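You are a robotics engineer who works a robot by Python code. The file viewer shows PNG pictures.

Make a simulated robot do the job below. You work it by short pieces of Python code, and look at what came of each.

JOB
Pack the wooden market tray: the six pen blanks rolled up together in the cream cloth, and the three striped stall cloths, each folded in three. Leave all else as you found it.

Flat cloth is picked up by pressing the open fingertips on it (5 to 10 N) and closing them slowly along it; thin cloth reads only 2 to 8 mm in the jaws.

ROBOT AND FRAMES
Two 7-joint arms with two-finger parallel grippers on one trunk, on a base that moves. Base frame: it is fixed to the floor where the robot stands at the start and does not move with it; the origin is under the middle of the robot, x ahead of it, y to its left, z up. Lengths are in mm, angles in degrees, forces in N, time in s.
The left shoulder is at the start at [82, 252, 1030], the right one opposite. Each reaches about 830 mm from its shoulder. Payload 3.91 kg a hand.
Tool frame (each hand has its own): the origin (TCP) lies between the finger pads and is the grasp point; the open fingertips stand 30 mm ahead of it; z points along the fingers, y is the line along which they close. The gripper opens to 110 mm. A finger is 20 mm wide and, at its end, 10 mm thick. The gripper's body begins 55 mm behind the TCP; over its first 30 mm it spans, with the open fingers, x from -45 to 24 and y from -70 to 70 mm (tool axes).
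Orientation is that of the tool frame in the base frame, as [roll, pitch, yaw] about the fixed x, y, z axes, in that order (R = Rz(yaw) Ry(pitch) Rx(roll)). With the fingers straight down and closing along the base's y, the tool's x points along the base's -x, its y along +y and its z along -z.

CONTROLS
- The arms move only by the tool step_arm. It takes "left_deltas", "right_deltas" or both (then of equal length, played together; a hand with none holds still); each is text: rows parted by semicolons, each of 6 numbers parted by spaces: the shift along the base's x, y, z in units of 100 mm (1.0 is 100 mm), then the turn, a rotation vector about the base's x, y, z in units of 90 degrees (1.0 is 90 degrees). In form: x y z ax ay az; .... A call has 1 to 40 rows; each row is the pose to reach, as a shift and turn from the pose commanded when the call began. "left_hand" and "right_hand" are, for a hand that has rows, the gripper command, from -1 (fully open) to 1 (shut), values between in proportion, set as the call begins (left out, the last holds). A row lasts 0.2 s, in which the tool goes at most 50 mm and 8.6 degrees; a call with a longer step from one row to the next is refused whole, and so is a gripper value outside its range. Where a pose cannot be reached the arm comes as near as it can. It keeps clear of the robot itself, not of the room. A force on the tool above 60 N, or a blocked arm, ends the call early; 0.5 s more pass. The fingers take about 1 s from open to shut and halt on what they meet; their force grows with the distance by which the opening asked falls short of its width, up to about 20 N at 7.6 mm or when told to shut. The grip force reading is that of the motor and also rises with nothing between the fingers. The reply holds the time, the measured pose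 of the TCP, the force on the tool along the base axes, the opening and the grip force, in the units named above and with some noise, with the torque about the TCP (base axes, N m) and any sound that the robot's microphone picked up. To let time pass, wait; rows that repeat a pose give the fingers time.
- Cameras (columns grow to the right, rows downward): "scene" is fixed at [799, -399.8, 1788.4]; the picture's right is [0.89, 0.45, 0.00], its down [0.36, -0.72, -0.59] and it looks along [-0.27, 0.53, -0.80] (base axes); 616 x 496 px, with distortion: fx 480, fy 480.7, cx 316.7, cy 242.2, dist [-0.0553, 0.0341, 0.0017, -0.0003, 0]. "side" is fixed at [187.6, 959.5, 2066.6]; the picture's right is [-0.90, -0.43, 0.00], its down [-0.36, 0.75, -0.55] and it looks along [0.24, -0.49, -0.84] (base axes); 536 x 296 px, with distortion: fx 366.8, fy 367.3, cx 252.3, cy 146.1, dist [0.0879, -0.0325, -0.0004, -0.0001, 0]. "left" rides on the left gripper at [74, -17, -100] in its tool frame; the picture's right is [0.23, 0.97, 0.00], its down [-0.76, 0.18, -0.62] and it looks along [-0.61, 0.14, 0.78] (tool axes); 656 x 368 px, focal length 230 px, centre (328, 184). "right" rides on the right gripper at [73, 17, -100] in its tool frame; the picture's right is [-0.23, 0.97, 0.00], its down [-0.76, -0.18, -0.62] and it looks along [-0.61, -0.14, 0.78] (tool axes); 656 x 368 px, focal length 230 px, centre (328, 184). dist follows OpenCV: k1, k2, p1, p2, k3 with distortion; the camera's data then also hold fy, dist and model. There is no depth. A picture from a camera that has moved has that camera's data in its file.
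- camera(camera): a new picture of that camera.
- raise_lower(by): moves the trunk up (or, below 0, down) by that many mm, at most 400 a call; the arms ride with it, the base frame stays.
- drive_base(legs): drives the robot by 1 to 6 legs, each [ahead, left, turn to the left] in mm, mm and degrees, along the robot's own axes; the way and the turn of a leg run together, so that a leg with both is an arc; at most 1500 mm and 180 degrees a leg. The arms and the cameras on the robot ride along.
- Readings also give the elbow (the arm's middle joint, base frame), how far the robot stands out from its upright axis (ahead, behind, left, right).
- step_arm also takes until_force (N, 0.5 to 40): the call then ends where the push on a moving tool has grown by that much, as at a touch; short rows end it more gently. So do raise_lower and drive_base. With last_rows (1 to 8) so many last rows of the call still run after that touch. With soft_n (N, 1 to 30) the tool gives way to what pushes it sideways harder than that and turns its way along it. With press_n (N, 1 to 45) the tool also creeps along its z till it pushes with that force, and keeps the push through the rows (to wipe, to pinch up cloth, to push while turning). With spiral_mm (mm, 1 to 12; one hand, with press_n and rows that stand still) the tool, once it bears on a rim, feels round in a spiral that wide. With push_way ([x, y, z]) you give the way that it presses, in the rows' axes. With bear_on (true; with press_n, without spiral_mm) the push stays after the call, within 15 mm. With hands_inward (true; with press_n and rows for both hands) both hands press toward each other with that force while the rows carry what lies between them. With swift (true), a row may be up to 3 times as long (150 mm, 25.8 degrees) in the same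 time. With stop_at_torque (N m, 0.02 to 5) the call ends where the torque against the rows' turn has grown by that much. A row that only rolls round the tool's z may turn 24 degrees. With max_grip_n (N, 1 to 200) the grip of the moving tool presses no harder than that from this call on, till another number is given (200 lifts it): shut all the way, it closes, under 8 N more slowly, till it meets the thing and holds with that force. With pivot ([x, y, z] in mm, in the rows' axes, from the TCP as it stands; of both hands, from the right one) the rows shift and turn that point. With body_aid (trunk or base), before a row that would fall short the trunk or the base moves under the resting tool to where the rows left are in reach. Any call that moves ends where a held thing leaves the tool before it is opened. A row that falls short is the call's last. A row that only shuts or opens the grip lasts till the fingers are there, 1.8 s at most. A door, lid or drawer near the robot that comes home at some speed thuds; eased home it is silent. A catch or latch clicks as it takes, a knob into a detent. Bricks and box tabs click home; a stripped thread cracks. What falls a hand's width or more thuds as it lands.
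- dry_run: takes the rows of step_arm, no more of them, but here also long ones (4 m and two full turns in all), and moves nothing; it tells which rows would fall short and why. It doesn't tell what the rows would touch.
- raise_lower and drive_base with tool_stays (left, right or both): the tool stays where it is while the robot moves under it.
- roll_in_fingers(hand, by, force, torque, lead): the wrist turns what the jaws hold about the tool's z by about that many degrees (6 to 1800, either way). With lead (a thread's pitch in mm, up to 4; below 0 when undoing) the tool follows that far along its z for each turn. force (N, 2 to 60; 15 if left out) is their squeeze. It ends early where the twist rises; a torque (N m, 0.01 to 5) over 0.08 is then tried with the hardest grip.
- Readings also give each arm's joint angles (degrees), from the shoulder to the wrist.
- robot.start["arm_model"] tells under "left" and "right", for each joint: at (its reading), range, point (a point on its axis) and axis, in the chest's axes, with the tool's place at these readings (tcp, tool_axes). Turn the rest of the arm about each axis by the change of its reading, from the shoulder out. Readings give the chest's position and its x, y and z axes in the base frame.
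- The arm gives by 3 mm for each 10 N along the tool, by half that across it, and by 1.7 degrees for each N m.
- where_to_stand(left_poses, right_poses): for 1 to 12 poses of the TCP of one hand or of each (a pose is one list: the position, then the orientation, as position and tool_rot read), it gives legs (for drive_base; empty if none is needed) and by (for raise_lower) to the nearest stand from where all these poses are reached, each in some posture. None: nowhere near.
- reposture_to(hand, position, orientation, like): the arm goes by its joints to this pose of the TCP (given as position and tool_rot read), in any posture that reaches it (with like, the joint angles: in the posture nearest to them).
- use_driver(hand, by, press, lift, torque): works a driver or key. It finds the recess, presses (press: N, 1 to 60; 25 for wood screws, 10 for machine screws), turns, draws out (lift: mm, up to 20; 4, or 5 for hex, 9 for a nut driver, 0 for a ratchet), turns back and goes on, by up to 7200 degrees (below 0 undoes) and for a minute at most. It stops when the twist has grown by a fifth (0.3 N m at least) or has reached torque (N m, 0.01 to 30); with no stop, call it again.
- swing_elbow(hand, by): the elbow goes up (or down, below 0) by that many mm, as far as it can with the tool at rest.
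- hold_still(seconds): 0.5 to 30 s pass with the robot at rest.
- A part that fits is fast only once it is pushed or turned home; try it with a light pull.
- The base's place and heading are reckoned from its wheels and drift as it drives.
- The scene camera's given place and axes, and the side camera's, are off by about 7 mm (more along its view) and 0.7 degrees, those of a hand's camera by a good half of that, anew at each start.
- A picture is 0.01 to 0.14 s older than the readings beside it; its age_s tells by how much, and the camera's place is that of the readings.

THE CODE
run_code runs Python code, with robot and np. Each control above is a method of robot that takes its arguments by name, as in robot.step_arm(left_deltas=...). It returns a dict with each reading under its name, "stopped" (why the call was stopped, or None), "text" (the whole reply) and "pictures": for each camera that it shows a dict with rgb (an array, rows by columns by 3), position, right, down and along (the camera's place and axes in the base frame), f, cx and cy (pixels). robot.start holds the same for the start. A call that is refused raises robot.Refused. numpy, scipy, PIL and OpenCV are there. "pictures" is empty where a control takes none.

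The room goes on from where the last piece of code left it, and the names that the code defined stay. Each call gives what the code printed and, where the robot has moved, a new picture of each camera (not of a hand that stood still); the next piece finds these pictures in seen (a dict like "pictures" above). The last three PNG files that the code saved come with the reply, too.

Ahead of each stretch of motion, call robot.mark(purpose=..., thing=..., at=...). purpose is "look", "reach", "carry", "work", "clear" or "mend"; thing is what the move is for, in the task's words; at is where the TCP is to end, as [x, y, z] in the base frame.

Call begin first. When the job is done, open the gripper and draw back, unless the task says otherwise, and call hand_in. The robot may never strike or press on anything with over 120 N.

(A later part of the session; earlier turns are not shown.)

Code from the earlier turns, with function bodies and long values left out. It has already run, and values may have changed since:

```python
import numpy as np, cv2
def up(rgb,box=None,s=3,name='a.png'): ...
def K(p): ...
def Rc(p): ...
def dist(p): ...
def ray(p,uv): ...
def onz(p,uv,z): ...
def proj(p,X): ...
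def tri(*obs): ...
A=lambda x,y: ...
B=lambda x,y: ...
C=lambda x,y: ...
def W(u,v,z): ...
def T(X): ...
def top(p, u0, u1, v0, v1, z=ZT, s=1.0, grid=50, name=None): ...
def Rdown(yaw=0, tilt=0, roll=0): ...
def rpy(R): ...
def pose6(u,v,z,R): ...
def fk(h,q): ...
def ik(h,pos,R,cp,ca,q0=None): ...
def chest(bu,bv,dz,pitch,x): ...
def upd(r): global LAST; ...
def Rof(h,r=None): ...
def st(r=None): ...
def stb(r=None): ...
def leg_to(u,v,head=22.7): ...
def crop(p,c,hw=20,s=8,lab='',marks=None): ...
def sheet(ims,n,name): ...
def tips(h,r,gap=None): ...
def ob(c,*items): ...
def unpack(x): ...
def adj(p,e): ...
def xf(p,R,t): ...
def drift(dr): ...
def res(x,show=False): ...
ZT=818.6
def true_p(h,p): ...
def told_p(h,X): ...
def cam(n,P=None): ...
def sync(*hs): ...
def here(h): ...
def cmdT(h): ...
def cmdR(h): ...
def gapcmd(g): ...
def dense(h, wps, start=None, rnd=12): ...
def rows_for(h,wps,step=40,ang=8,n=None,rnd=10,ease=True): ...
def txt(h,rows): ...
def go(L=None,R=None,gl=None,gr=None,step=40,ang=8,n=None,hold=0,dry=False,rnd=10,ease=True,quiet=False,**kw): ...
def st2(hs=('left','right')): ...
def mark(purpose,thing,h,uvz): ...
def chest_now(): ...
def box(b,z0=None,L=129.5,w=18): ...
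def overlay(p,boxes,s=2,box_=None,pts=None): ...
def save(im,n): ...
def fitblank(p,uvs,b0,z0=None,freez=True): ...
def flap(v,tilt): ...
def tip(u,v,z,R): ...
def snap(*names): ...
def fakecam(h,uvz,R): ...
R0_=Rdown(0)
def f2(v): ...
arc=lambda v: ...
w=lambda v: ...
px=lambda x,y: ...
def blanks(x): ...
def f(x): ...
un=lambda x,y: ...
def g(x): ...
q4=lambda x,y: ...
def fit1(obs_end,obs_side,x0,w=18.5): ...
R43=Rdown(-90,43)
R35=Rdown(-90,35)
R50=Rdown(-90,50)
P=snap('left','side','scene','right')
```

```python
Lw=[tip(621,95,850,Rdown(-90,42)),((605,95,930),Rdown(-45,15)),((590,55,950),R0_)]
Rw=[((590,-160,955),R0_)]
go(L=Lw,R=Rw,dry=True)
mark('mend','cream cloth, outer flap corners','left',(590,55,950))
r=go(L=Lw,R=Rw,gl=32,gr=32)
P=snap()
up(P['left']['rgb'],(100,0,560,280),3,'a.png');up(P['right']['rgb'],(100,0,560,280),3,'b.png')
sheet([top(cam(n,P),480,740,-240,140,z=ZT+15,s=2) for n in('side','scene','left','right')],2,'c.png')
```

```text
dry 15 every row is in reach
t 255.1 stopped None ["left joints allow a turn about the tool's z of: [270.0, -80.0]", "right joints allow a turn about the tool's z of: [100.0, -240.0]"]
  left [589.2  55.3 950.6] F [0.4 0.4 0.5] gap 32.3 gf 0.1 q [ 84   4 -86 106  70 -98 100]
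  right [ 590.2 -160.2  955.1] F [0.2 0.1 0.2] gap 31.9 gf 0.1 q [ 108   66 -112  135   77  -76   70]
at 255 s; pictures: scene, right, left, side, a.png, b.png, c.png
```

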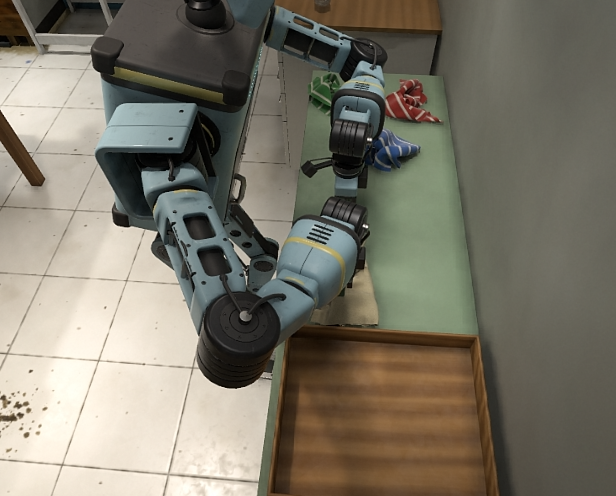

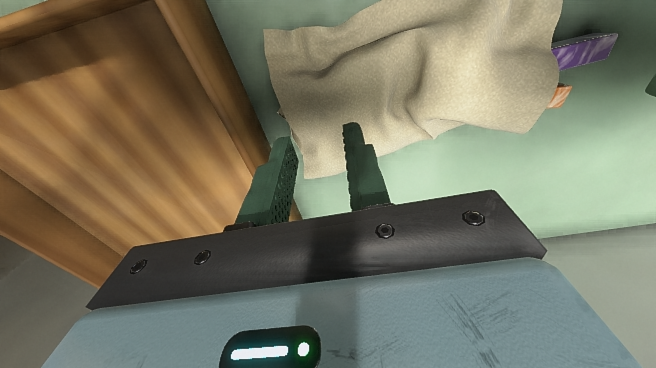

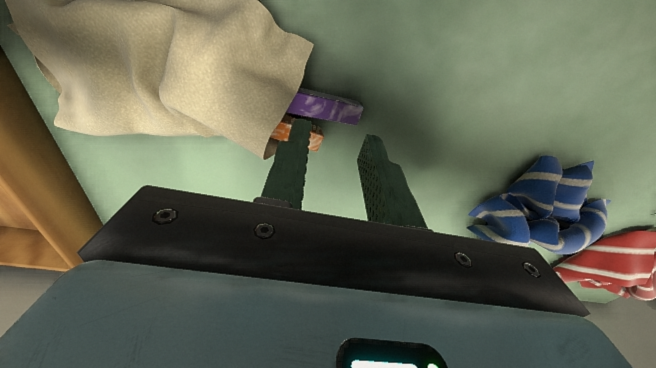

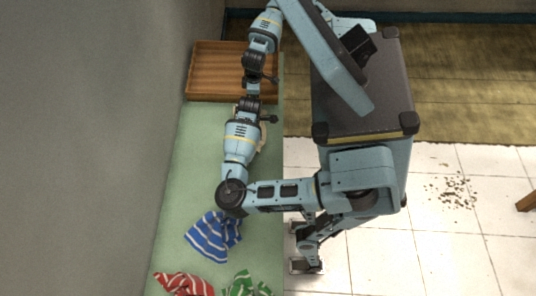

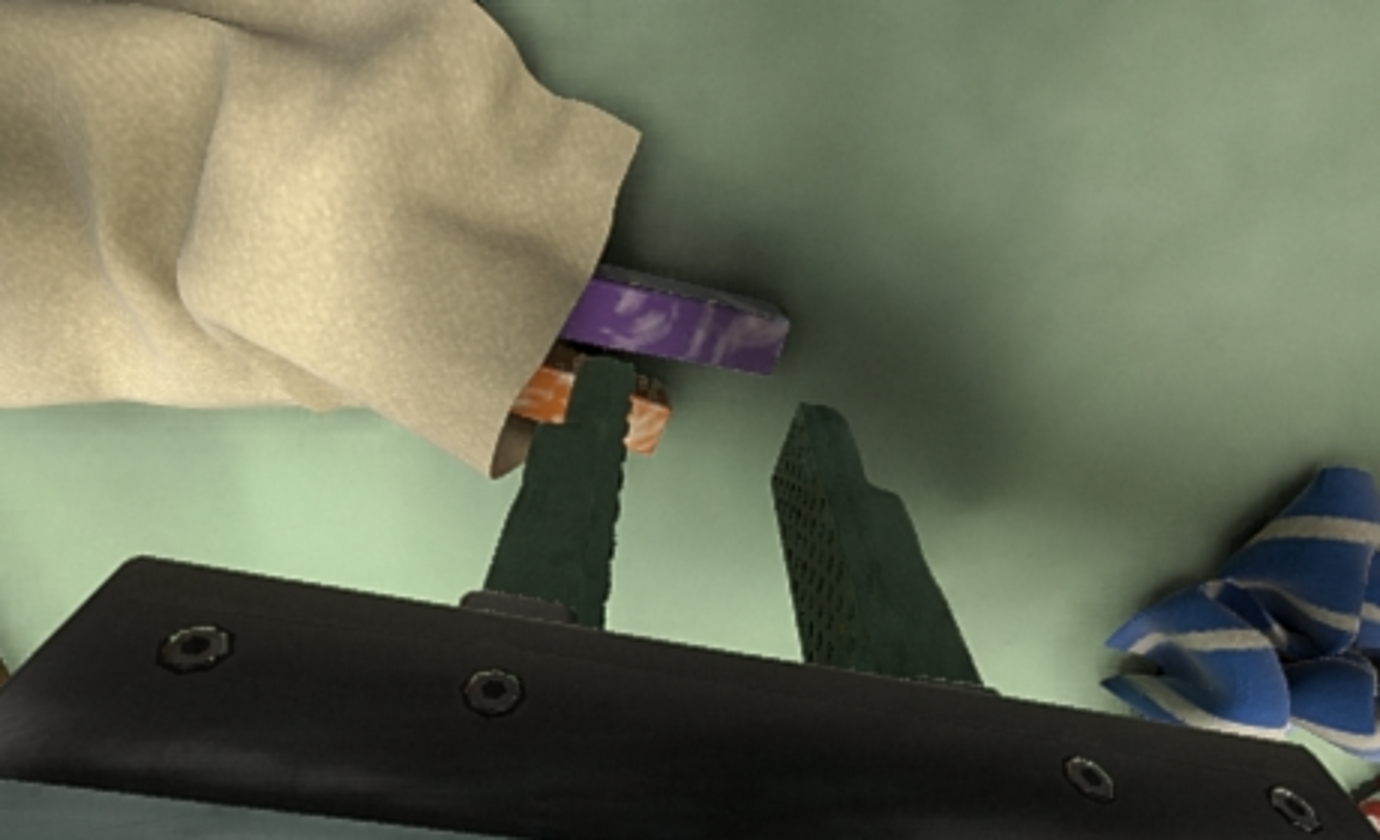

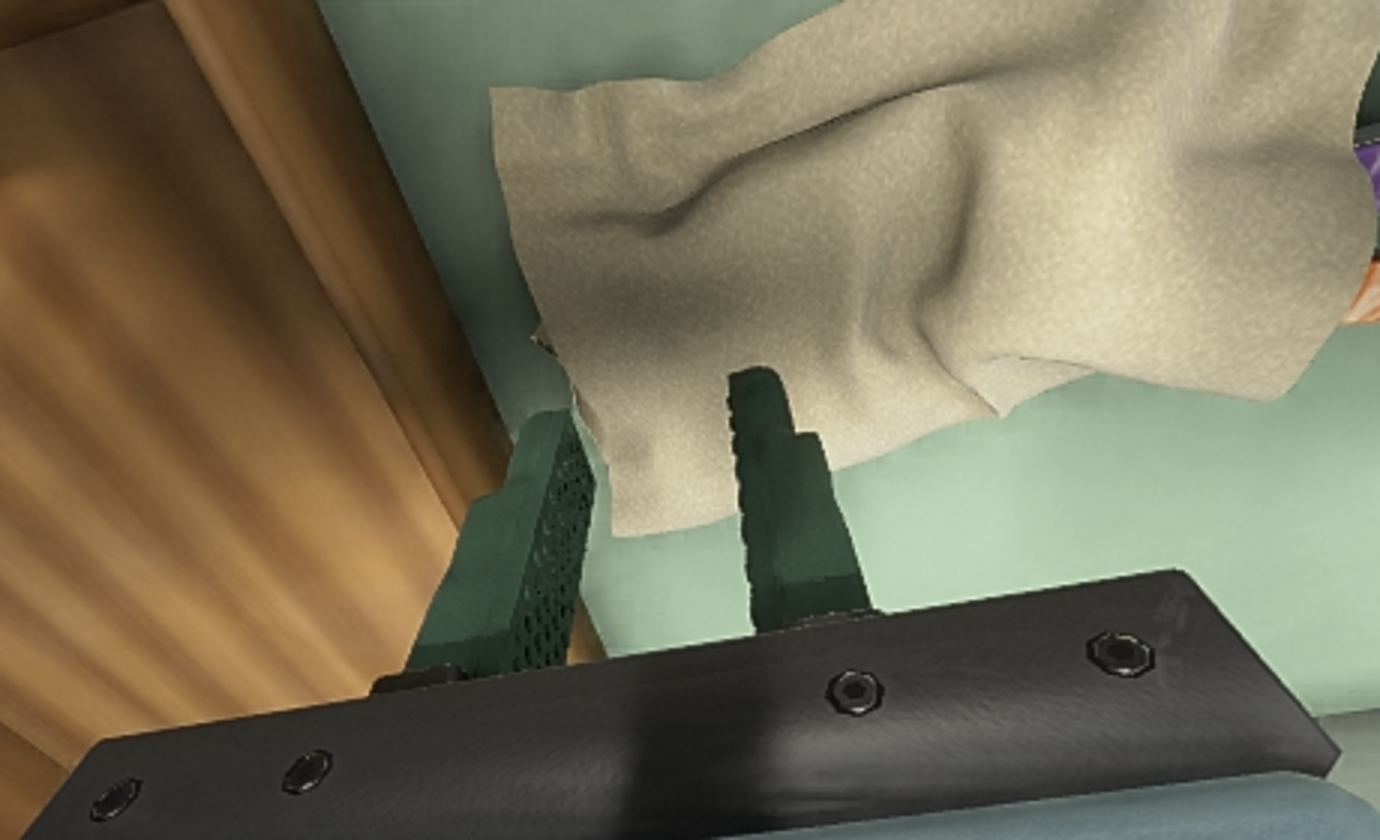

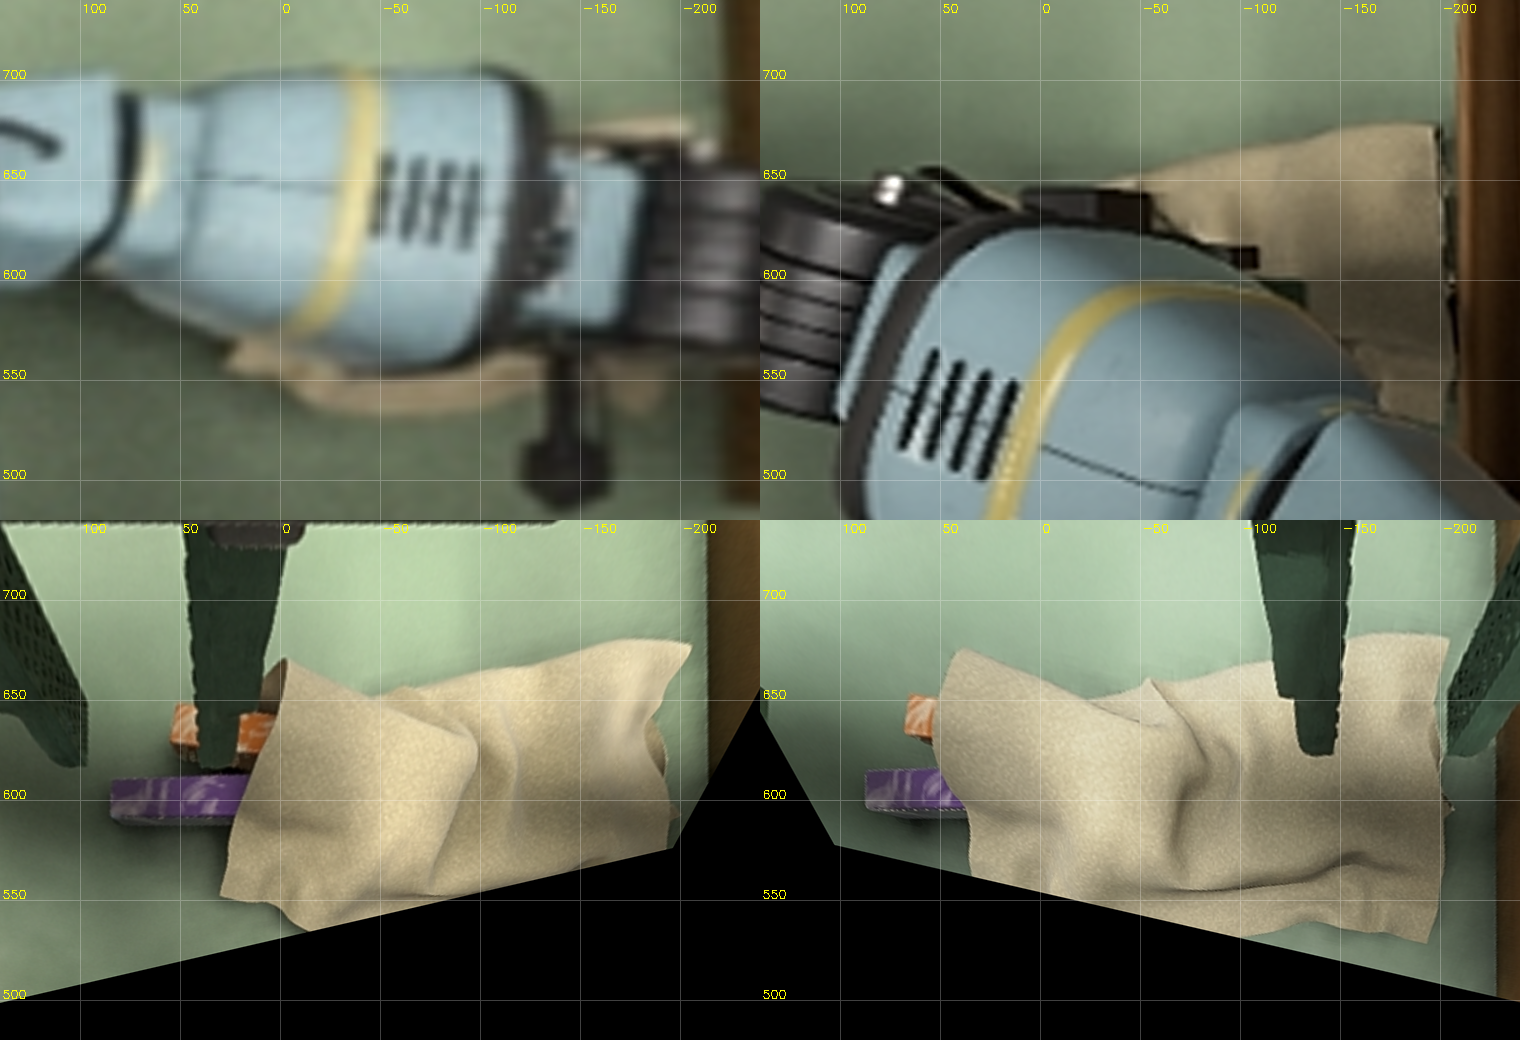

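```python
cl=cam('left',P);cr=cam('right',P);cs=cam('side',P)
def rect2uv(p,u,v,z): return proj(p,np.array([W(u,v,z)]))[0]
X,e=tri((cl,(313.3,44.3)),(cs,rect2uv(cs,558,28,ZT+15)));print(T(X).round(1),e)
X,e=tri((cr,(263.3,29)),(cs,rect2uv(cs,536,-188,ZT+15)));print(T(X).round(1),e)
for z in (ZT+3,ZT+10,ZT+20,ZT+30): print(z,T(onz(cl,(313.3,44.3),z)).round(1),T(onz(cr,(263.3,29),z)).round(1))
X,e=tri((cl,(100+495/3,478/3)),(cr,(100+1278/3,400/3)));print('far fold mouth',T(X).round(1),e)
X,e=tri((cl,(53,125)),(cr,(100+613/3,537/3)));print('far fold right',T(X).round(1),e)
X,e=tri((cl,(100+770/3,374/3)),(cr,(607,56)));print('purple',T(X).round(1),e)
X,e=tri((cl,(100+654/3,453/3)),(cr,(563,105)));print('orange',T(X).round(1),e)
```

```text
[555.3  29.8 835.2] [np.float64(2.7799226319966537), np.float64(2.77992263199685)]
[ 532.5 -195.3  824.2] [np.float64(3.419238809856294), np.float64(3.4192388098562394)]
821.6 [554.4  30.  821.6] [ 529.2 -195.6  821.6]
828.6 [553.4  30.2 828.6] [ 528.9 -193.9  828.6]
838.6 [552.   30.4 838.6] [ 528.6 -191.5  838.6]
848.6 [550.7  30.7 848.6] [ 528.2 -189.1  848.6]
far fold mouth [644.7   6.  875.4] [np.float64(2.126840703416453), np.float64(2.1268407034165384)]
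far fold right [ 676.4 -202.7  838.2] [np.float64(1.7005217907412347), np.float64(1.7005217907410588)]
purple [610.5  84.  836. ] [np.float64(1.292714484114739), np.float64(1.2927144841151539)]
orange [640.8  52.1 848.9] [np.float64(1.7064957009959902), np.float64(1.7064957009958406)]
at 255 s; pictures: none, as the robot has not moved
```

```python
mark('mend','cream cloth, outer flap corners','left',tip(555,10,828,R0_)[0])
r=go(L=[tip(556,12,880,R0_),tip(555,10,828,R0_)],R=[tip(543,-175,880,R0_),tip(540,-176,828,R0_)],gl=30,gr=30,step=35,quiet=True)
r=go(L=[],R=[],n=3,press_n=6)
r=go(L=[],R=[],n=6,gl=0,gr=0,press_n=6,max_grip_n=20)
P=snap('left','right')
sheet([cv2.resize(P[n]['rgb'][20:240,180:480],None,fx=2.5,fy=2.5,interpolation=cv2.INTER_CUBIC) for n in('right','left')],2,'a.png')
```

```text
t 257.8 stopped None ["left joints allow a turn about the tool's z of: [280.0, -100.0]", "right joints allow a turn about the tool's z of: [100.0, -250.0]"]
  left [554.5  10.  852.5] F [-0.2  0.1  1.1] gap 29.4 gf 0.0 q [ 75  -4 -95  95  60 -90 100]
  right [ 539.3 -176.2  853.1] F [-0.1 -0.4  4.8] gap 29.2 gf 0.4 q [  95   68 -121  134   56  -65   75]
t 264.1 stopped None ["left joints allow a turn about the tool's z of: [280.0, -100.0]", "right joints allow a turn about the tool's z of: [100.0, -250.0]"]
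  left [554.3   9.4 850.7] F [-0.5 -1.8  4.4] gap 2.5 gf 7.9 q [ 75  -4 -95  95  59 -90 100]
  right [ 539.2 -175.6  853.1] F [0.  0.3 6.5] gap 2.1 gf 6.5 q [  94   68 -121  134   56  -65   75]
at 264 s; pictures: scene, right, left, side, a.png
```

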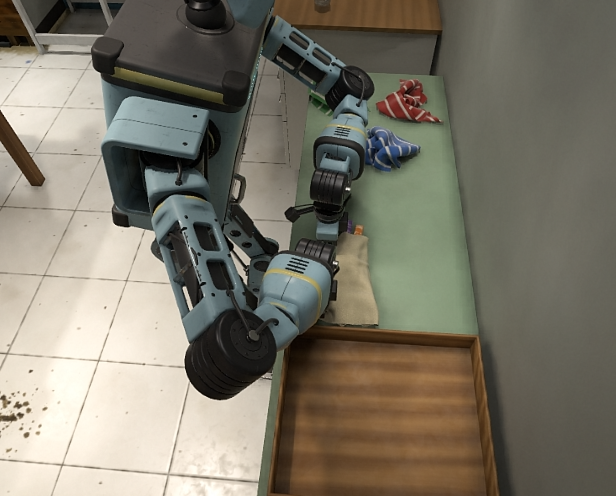

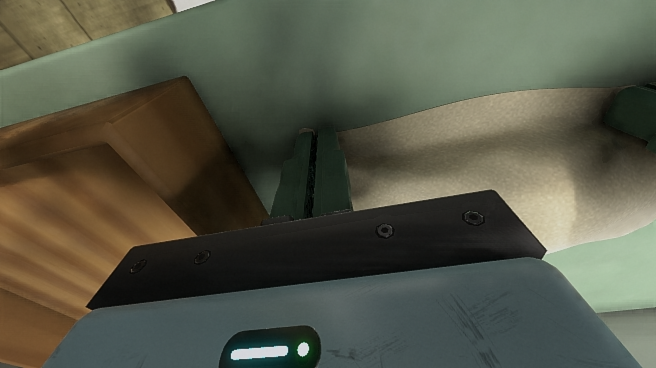

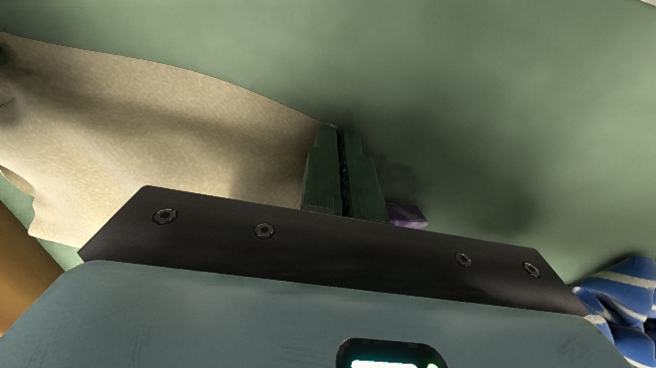

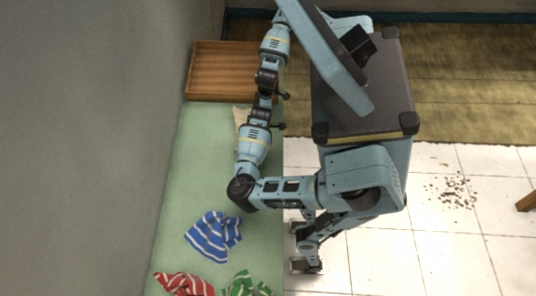

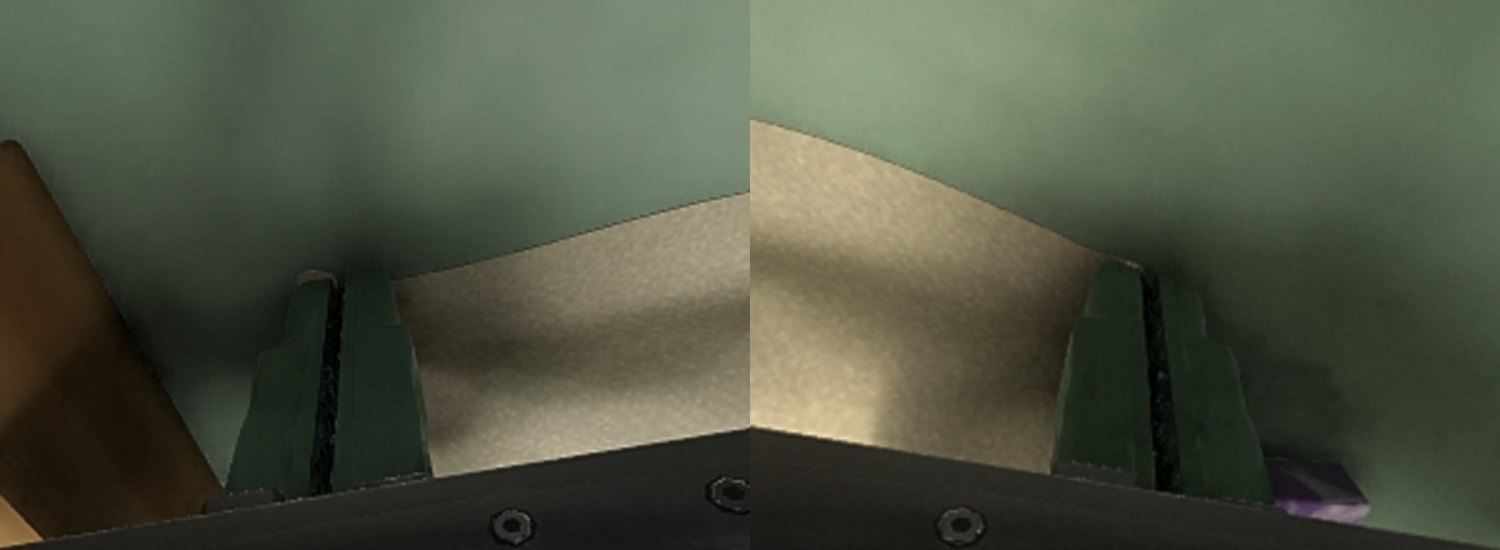

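```python
mark('mend','cream cloth, outer flap opened','left',tip(775,14,895,R0_)[0])
r=go(L=[tip(560,10,880,R0_),tip(610,12,935,R0_),tip(700,14,945,R0_),tip(775,14,895,R0_)],
     R=[tip(550,-174,875,R0_),tip(610,-170,935,R0_),tip(705,-168,945,R0_),tip(785,-168,895,R0_)],step=30)
P=snap()
up(P['left']['rgb'],None,2,'a.png');up(P['right']['rgb'],None,2,'b.png')
sheet([top(cam(n,P),500,860,-240,140,z=ZT+15,s=2) for n in('side','scene')],2,'c.png')
```

```text
t 267.0 stopped None ["left joints allow a turn about the tool's z of: [230.0, -110.0]", "right joints allow a turn about the tool's z of: [120.0, -210.0]"]
  left [775.2  14.3 922.9] F [-0.6  0.2 -0.1] gap 2.3 gf 7.4 q [ 88 -12 -82  50  70 -88  62]
  right [ 785.3 -168.7  922.5] F [-0.3  0.2  0. ] gap 2.1 gf 6.6 q [ 103   45 -107   89   89  -71   44]
at 267 s; pictures: scene, right, left, side, a.png, b.png, c.png
```

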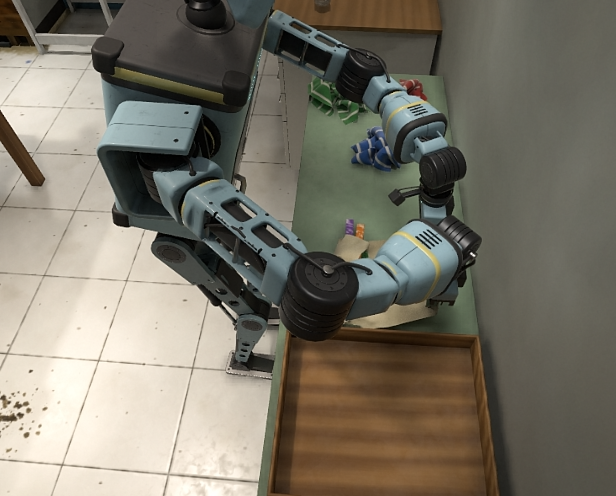

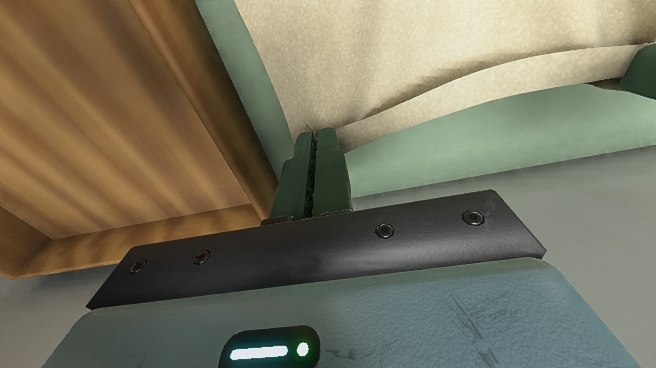

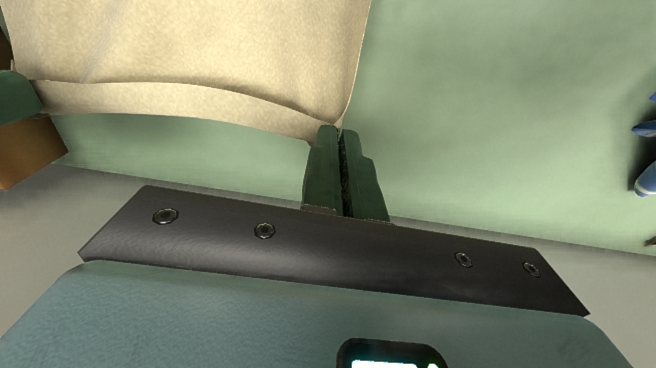

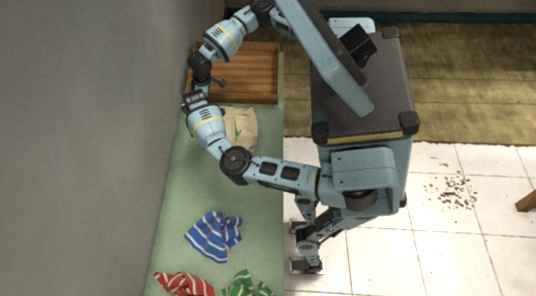

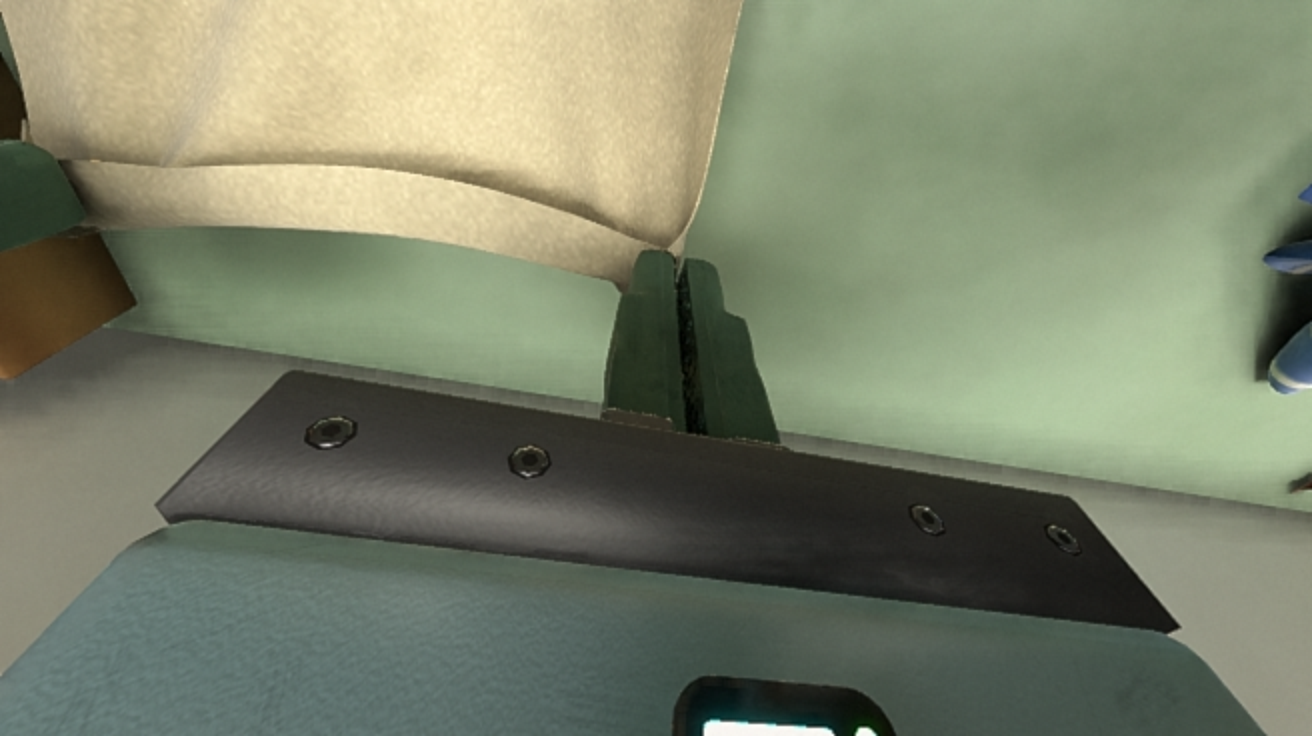

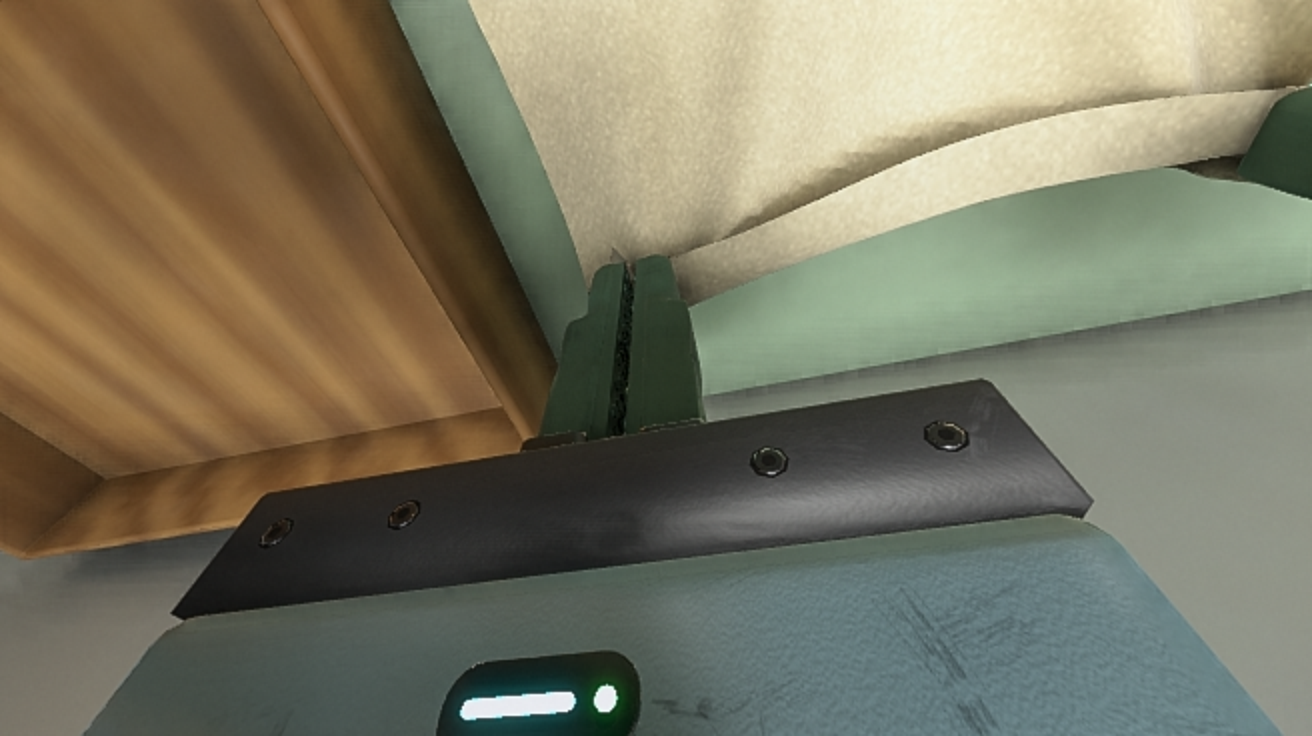

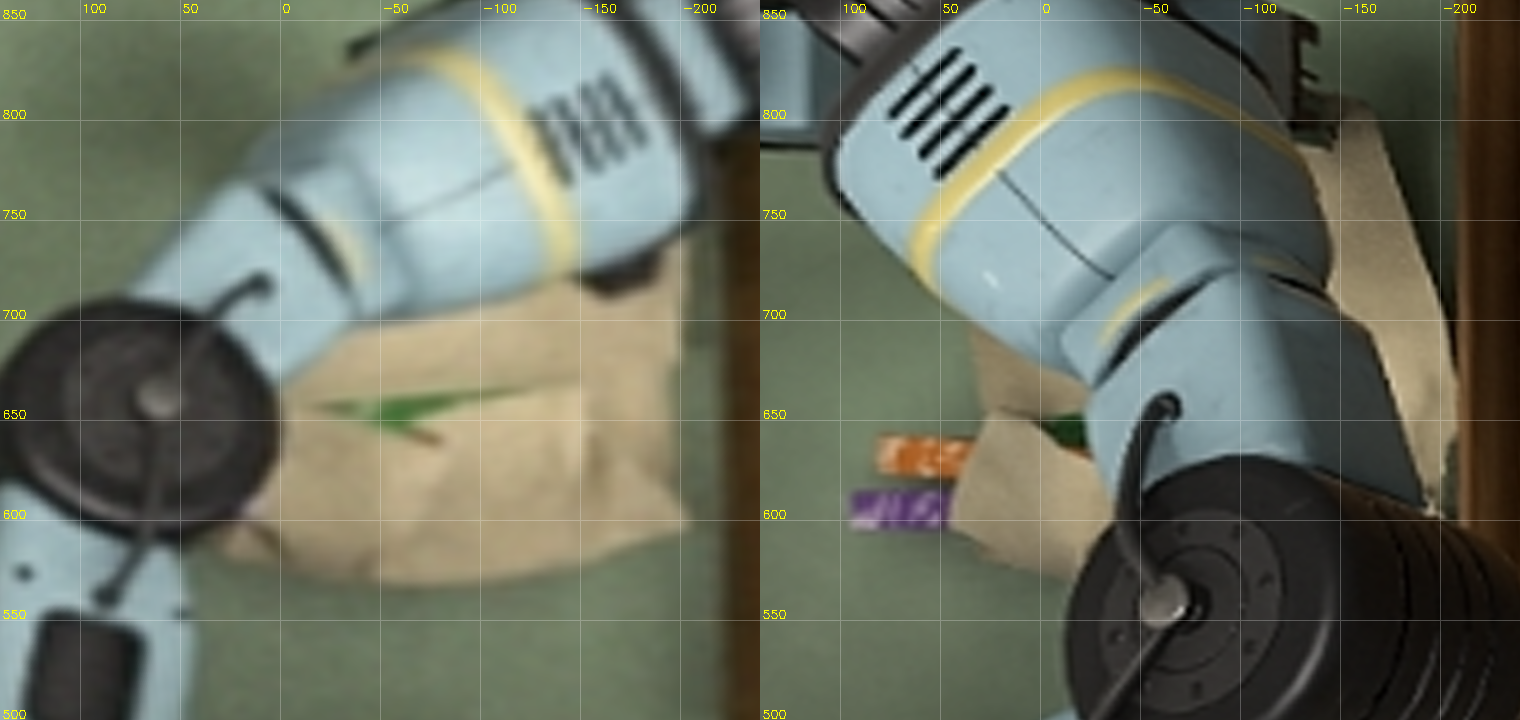

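```python
mark('mend','cream cloth, outer flap opened','left',tip(745,16,830,R0_)[0])
r=go(L=[tip(785,16,860,R0_),tip(765,16,840,R0_),tip(742,16,829,R0_)],R=[tip(797,-168,860,R0_),tip(777,-168,840,R0_),tip(752,-168,831,R0_)],step=25,quiet=True)
r=go(L=[],R=[],gl=30,gr=30,n=2,quiet=True)
mark('mend','cream cloth, inner flap corners','left',(665,45,945))
r=go(L=[tip(742,18,885,R0_),((665,45,945),R0_)],R=[tip(752,-168,885,R0_),((665,-165,945),R0_)])
P=snap()
up(P['left']['rgb'],(0,0,460,280),3,'a.png');up(P['right']['rgb'],(196,0,656,280),3,'b.png')
sheet([top(cam(n,P),520,840,-240,140,z=ZT+20,s=2) for n in('side','scene','left','right')],2,'c.png')
```

```text
t 270.7 stopped None ["left joints allow a turn about the tool's z of: [260.0, -100.0]", "right joints allow a turn about the tool's z of: [110.0, -230.0]"]
  left [665.9  45.7 942.6] F [ 0.3  0.2 -0.2] gap 30.4 gf 0.1 q [ 85   2 -83  89  69 -96  86]
  right [ 665.5 -165.9  942.6] F [ 0.1  0.3 -0.2] gap 30.0 gf 0.0 q [ 107   59 -110  119   82  -73   60]
at 271 s; pictures: scene, right, left, side, a.png, b.png, c.png
```

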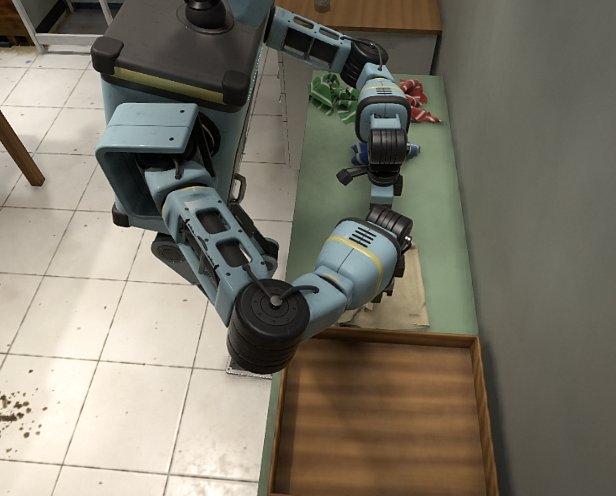

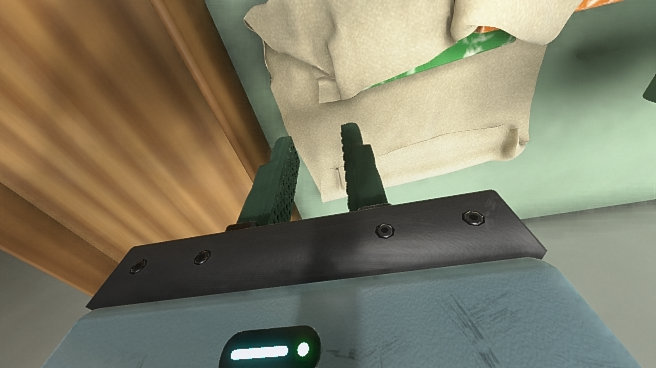

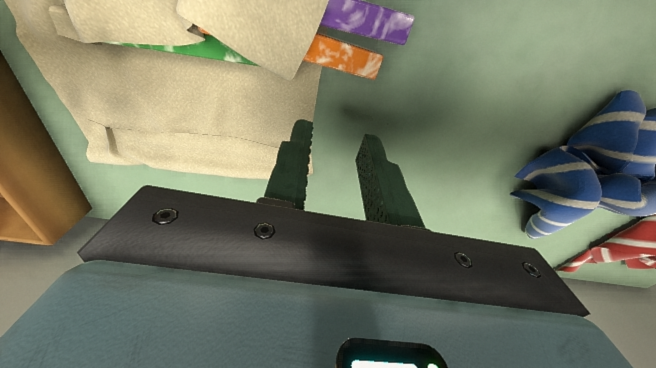

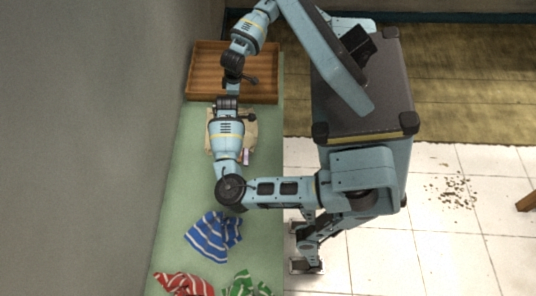

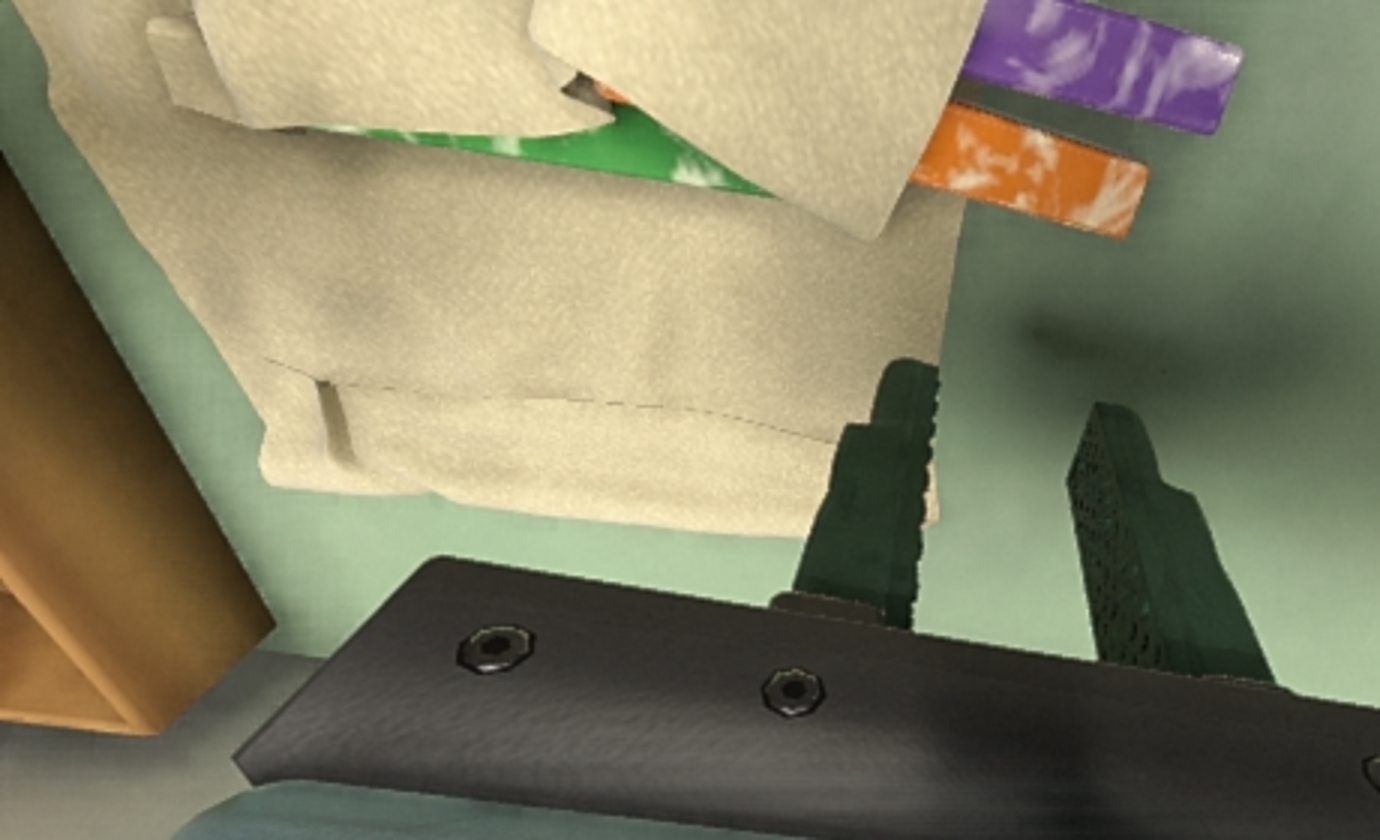

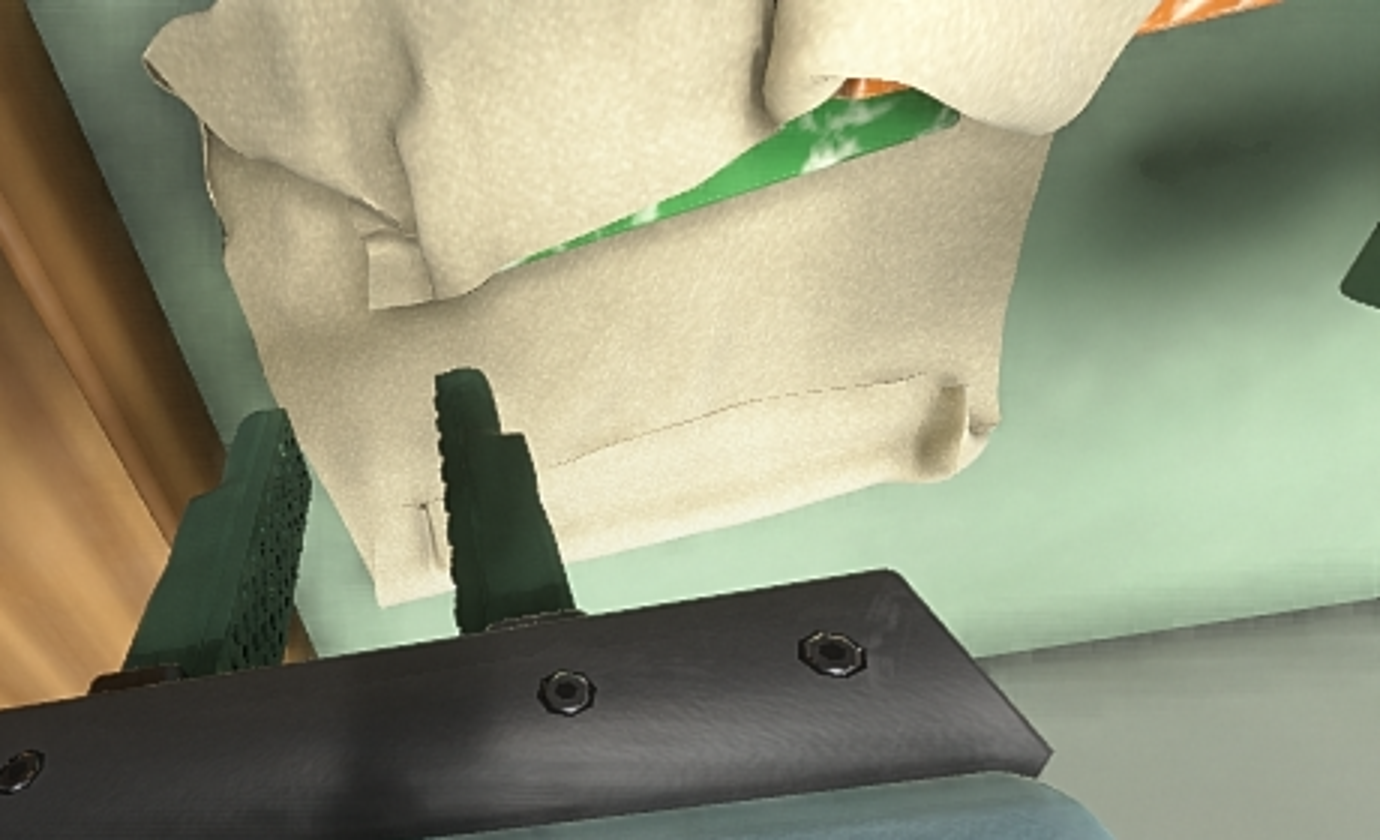

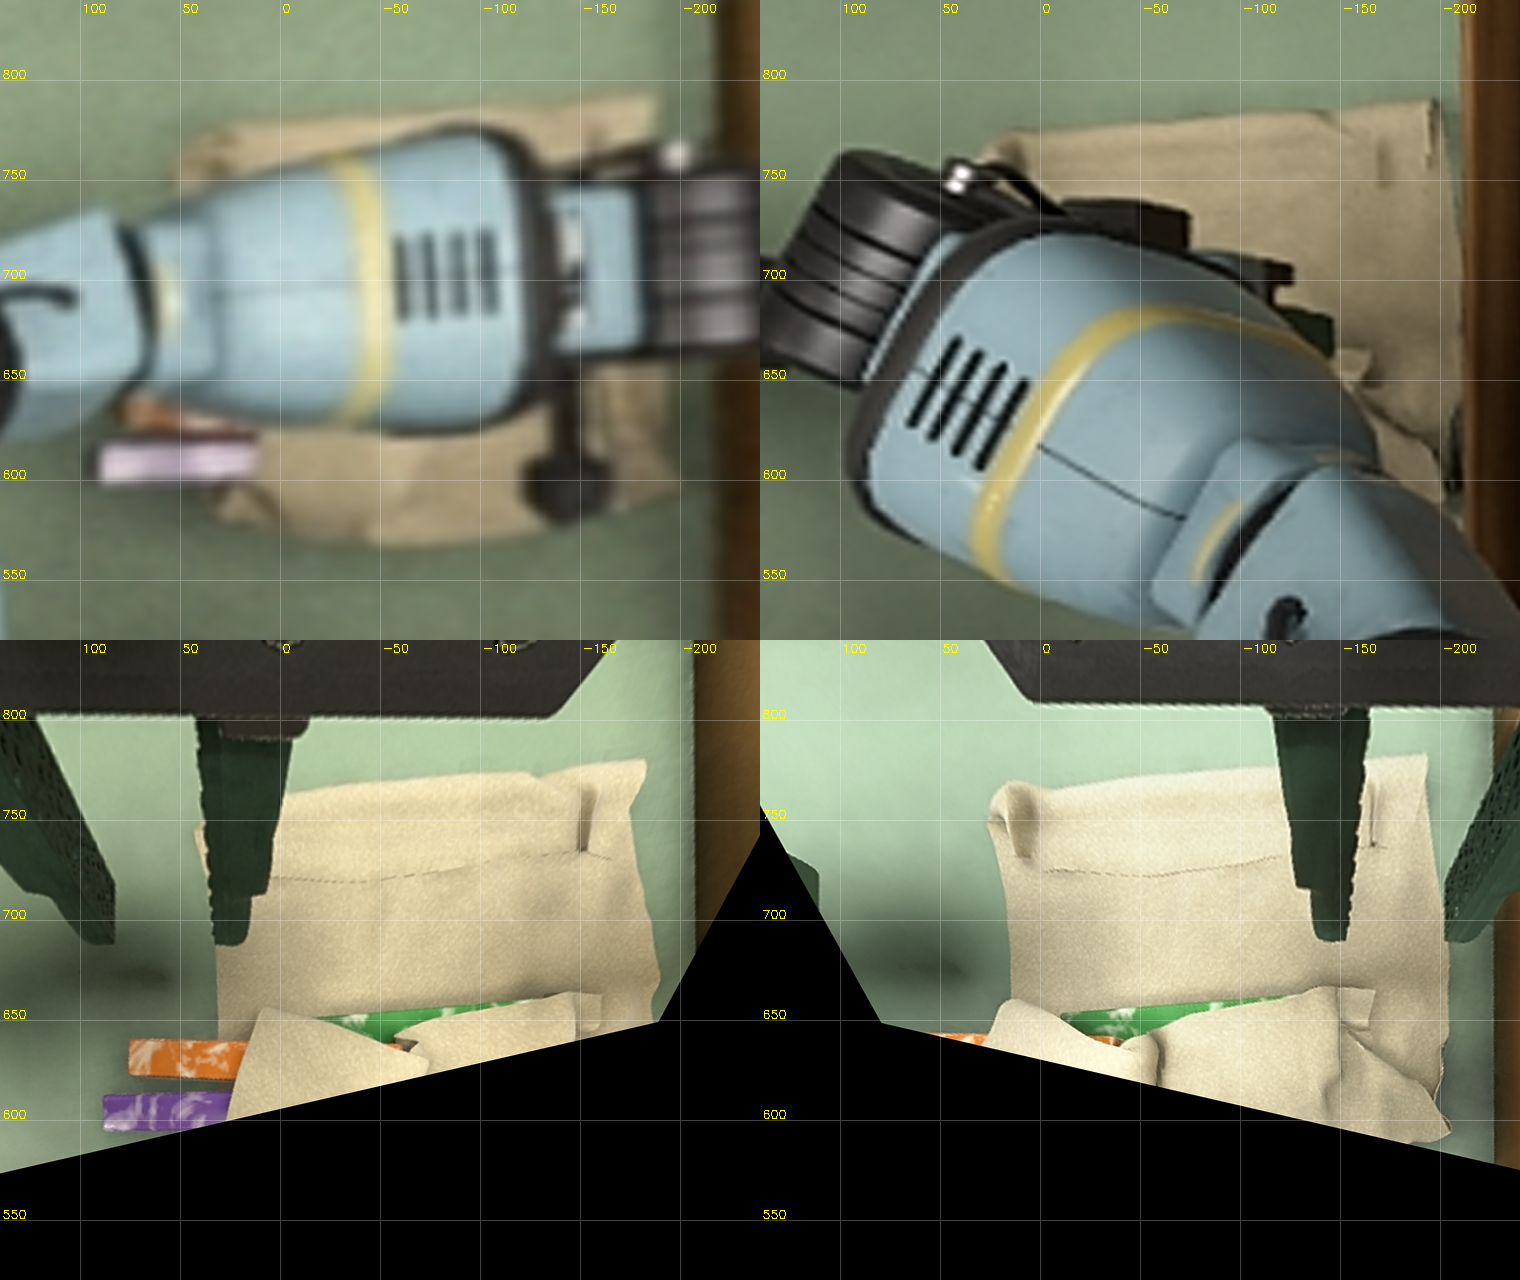

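```python
cl=cam('left',P);cr=cam('right',P)
L3=lambda x,y:(x/3,y/3);R3=lambda x,y:(196+x/3,y/3)
def t2(nm,a,b):
    X,e=tri((cl,L3(*a)),(cr,R3(*b)));print(nm,T(X).round(1),round(e[0],1))
t2('left corner',(875,240),(1052,133));t2('right corner',(175,105),(370,310));t2('r fold',(150,22),(367,234));t2('edge at row end',(250,128),(440,299));t2('edge/green',(310,127),(500,272))
t2('pleat',(612,120),(735,160));t2('pleat2',(530,35),(800,115));t2('orange end',(1126,237),(1290,0))
t2('outer R corner',(265,358),(403,505));t2('outer R pleat',(322,382),(425,503));t2('far R',(262,480),(382,605))
print(T(onz(cr,R3(958,125),ZT+21)).round(1),T(onz(cl,L3(775,197),ZT+21)).round(1),T(onz(cl,L3(320,127),ZT+21)).round(1))
for q in ((1126,237),(1148,166),(1216,134),(1243,47)): print(T(onz(cl,L3(*q),ZT+18)).round(1))
for q in ((962,210),(940,340)): print('edge',T(onz(cl,L3(*q),ZT+2)).round(1))
for q in ((225,260),(300,430)): print('edge',T(onz(cr,R3(*q),ZT+2)).round(1))
```

```text
left corner [657.2   9.9 844.2] 2.4
right corner [ 667.1 -167.8  830.9] 1.2
r fold [ 647.1 -163.2  832.8] 0.6
edge at row end [ 666.5 -146.3  837. ] 1.2
edge/green [ 661.6 -128.3  841.2] 1.1
pleat [648.2 -61.3 830.1] 3.3
pleat2 [631.1 -61.7 865. ] 5.4
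orange end [647.3  81.6 816.1] 2.4
outer R corner [ 738.4 -173.6  831.4] 2.6
outer R pleat [ 747.8 -166.6  821.9] 1.0
far R [ 788.7 -193.6  830.1] 1.3
[653.8 -10.2 839.6] [651.3 -17.2 839.6] [ 660.3 -126.9  839.6]
[640.7  76.5 836.6]
[623.1  76.  836.6]
[612.5  90.2 836.6]
[594.6  88.8 836.6]
edge [647.6  31.6 820.6]
edge [687.1  32.6 820.6]
edge [ 646.8 -208.5  820.6]
edge [ 708.2 -204.3  820.6]
at 271 s; pictures: none, as the robot has not moved
```

```python
Rr6=Rdown(0,0,6)
mark('mend','cream cloth, inner flap corners','left',tip(636,-3,862,R0_)[0])
r=go(L=[tip(637,-2,890,R0_),tip(636,-3,863,R0_)],R=[tip(659,-170,870,Rr6),tip(658,-169,829,Rr6)],gl=32,gr=28,step=25)
P=snap('left','right')
sheet([cv2.resize(P[n]['rgb'][0:220,180:480],None,fx=2.5,fy=2.5,interpolation=cv2.INTER_CUBIC) for n in('right','left')],2,'a.png')
```

```text
t 272.0 stopped None ["left joints allow a turn about the tool's z of: [260.0, -100.0]", "right joints allow a turn about the tool's z of: [120.0, -230.0]"]
  left [636.7  -2.6 890.7] F [0.4 0.4 1.1] gap 30.4 gf 0.2 q [ 80  -6 -88  82  65 -91  88]
  right [ 658.7 -173.   855.9] F [ 0.1 -0.2  0.5] gap 27.1 gf 0.0 q [  97   59 -114  112   77  -58   55]
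at 273 s; pictures: scene, right, left, side, a.png
```

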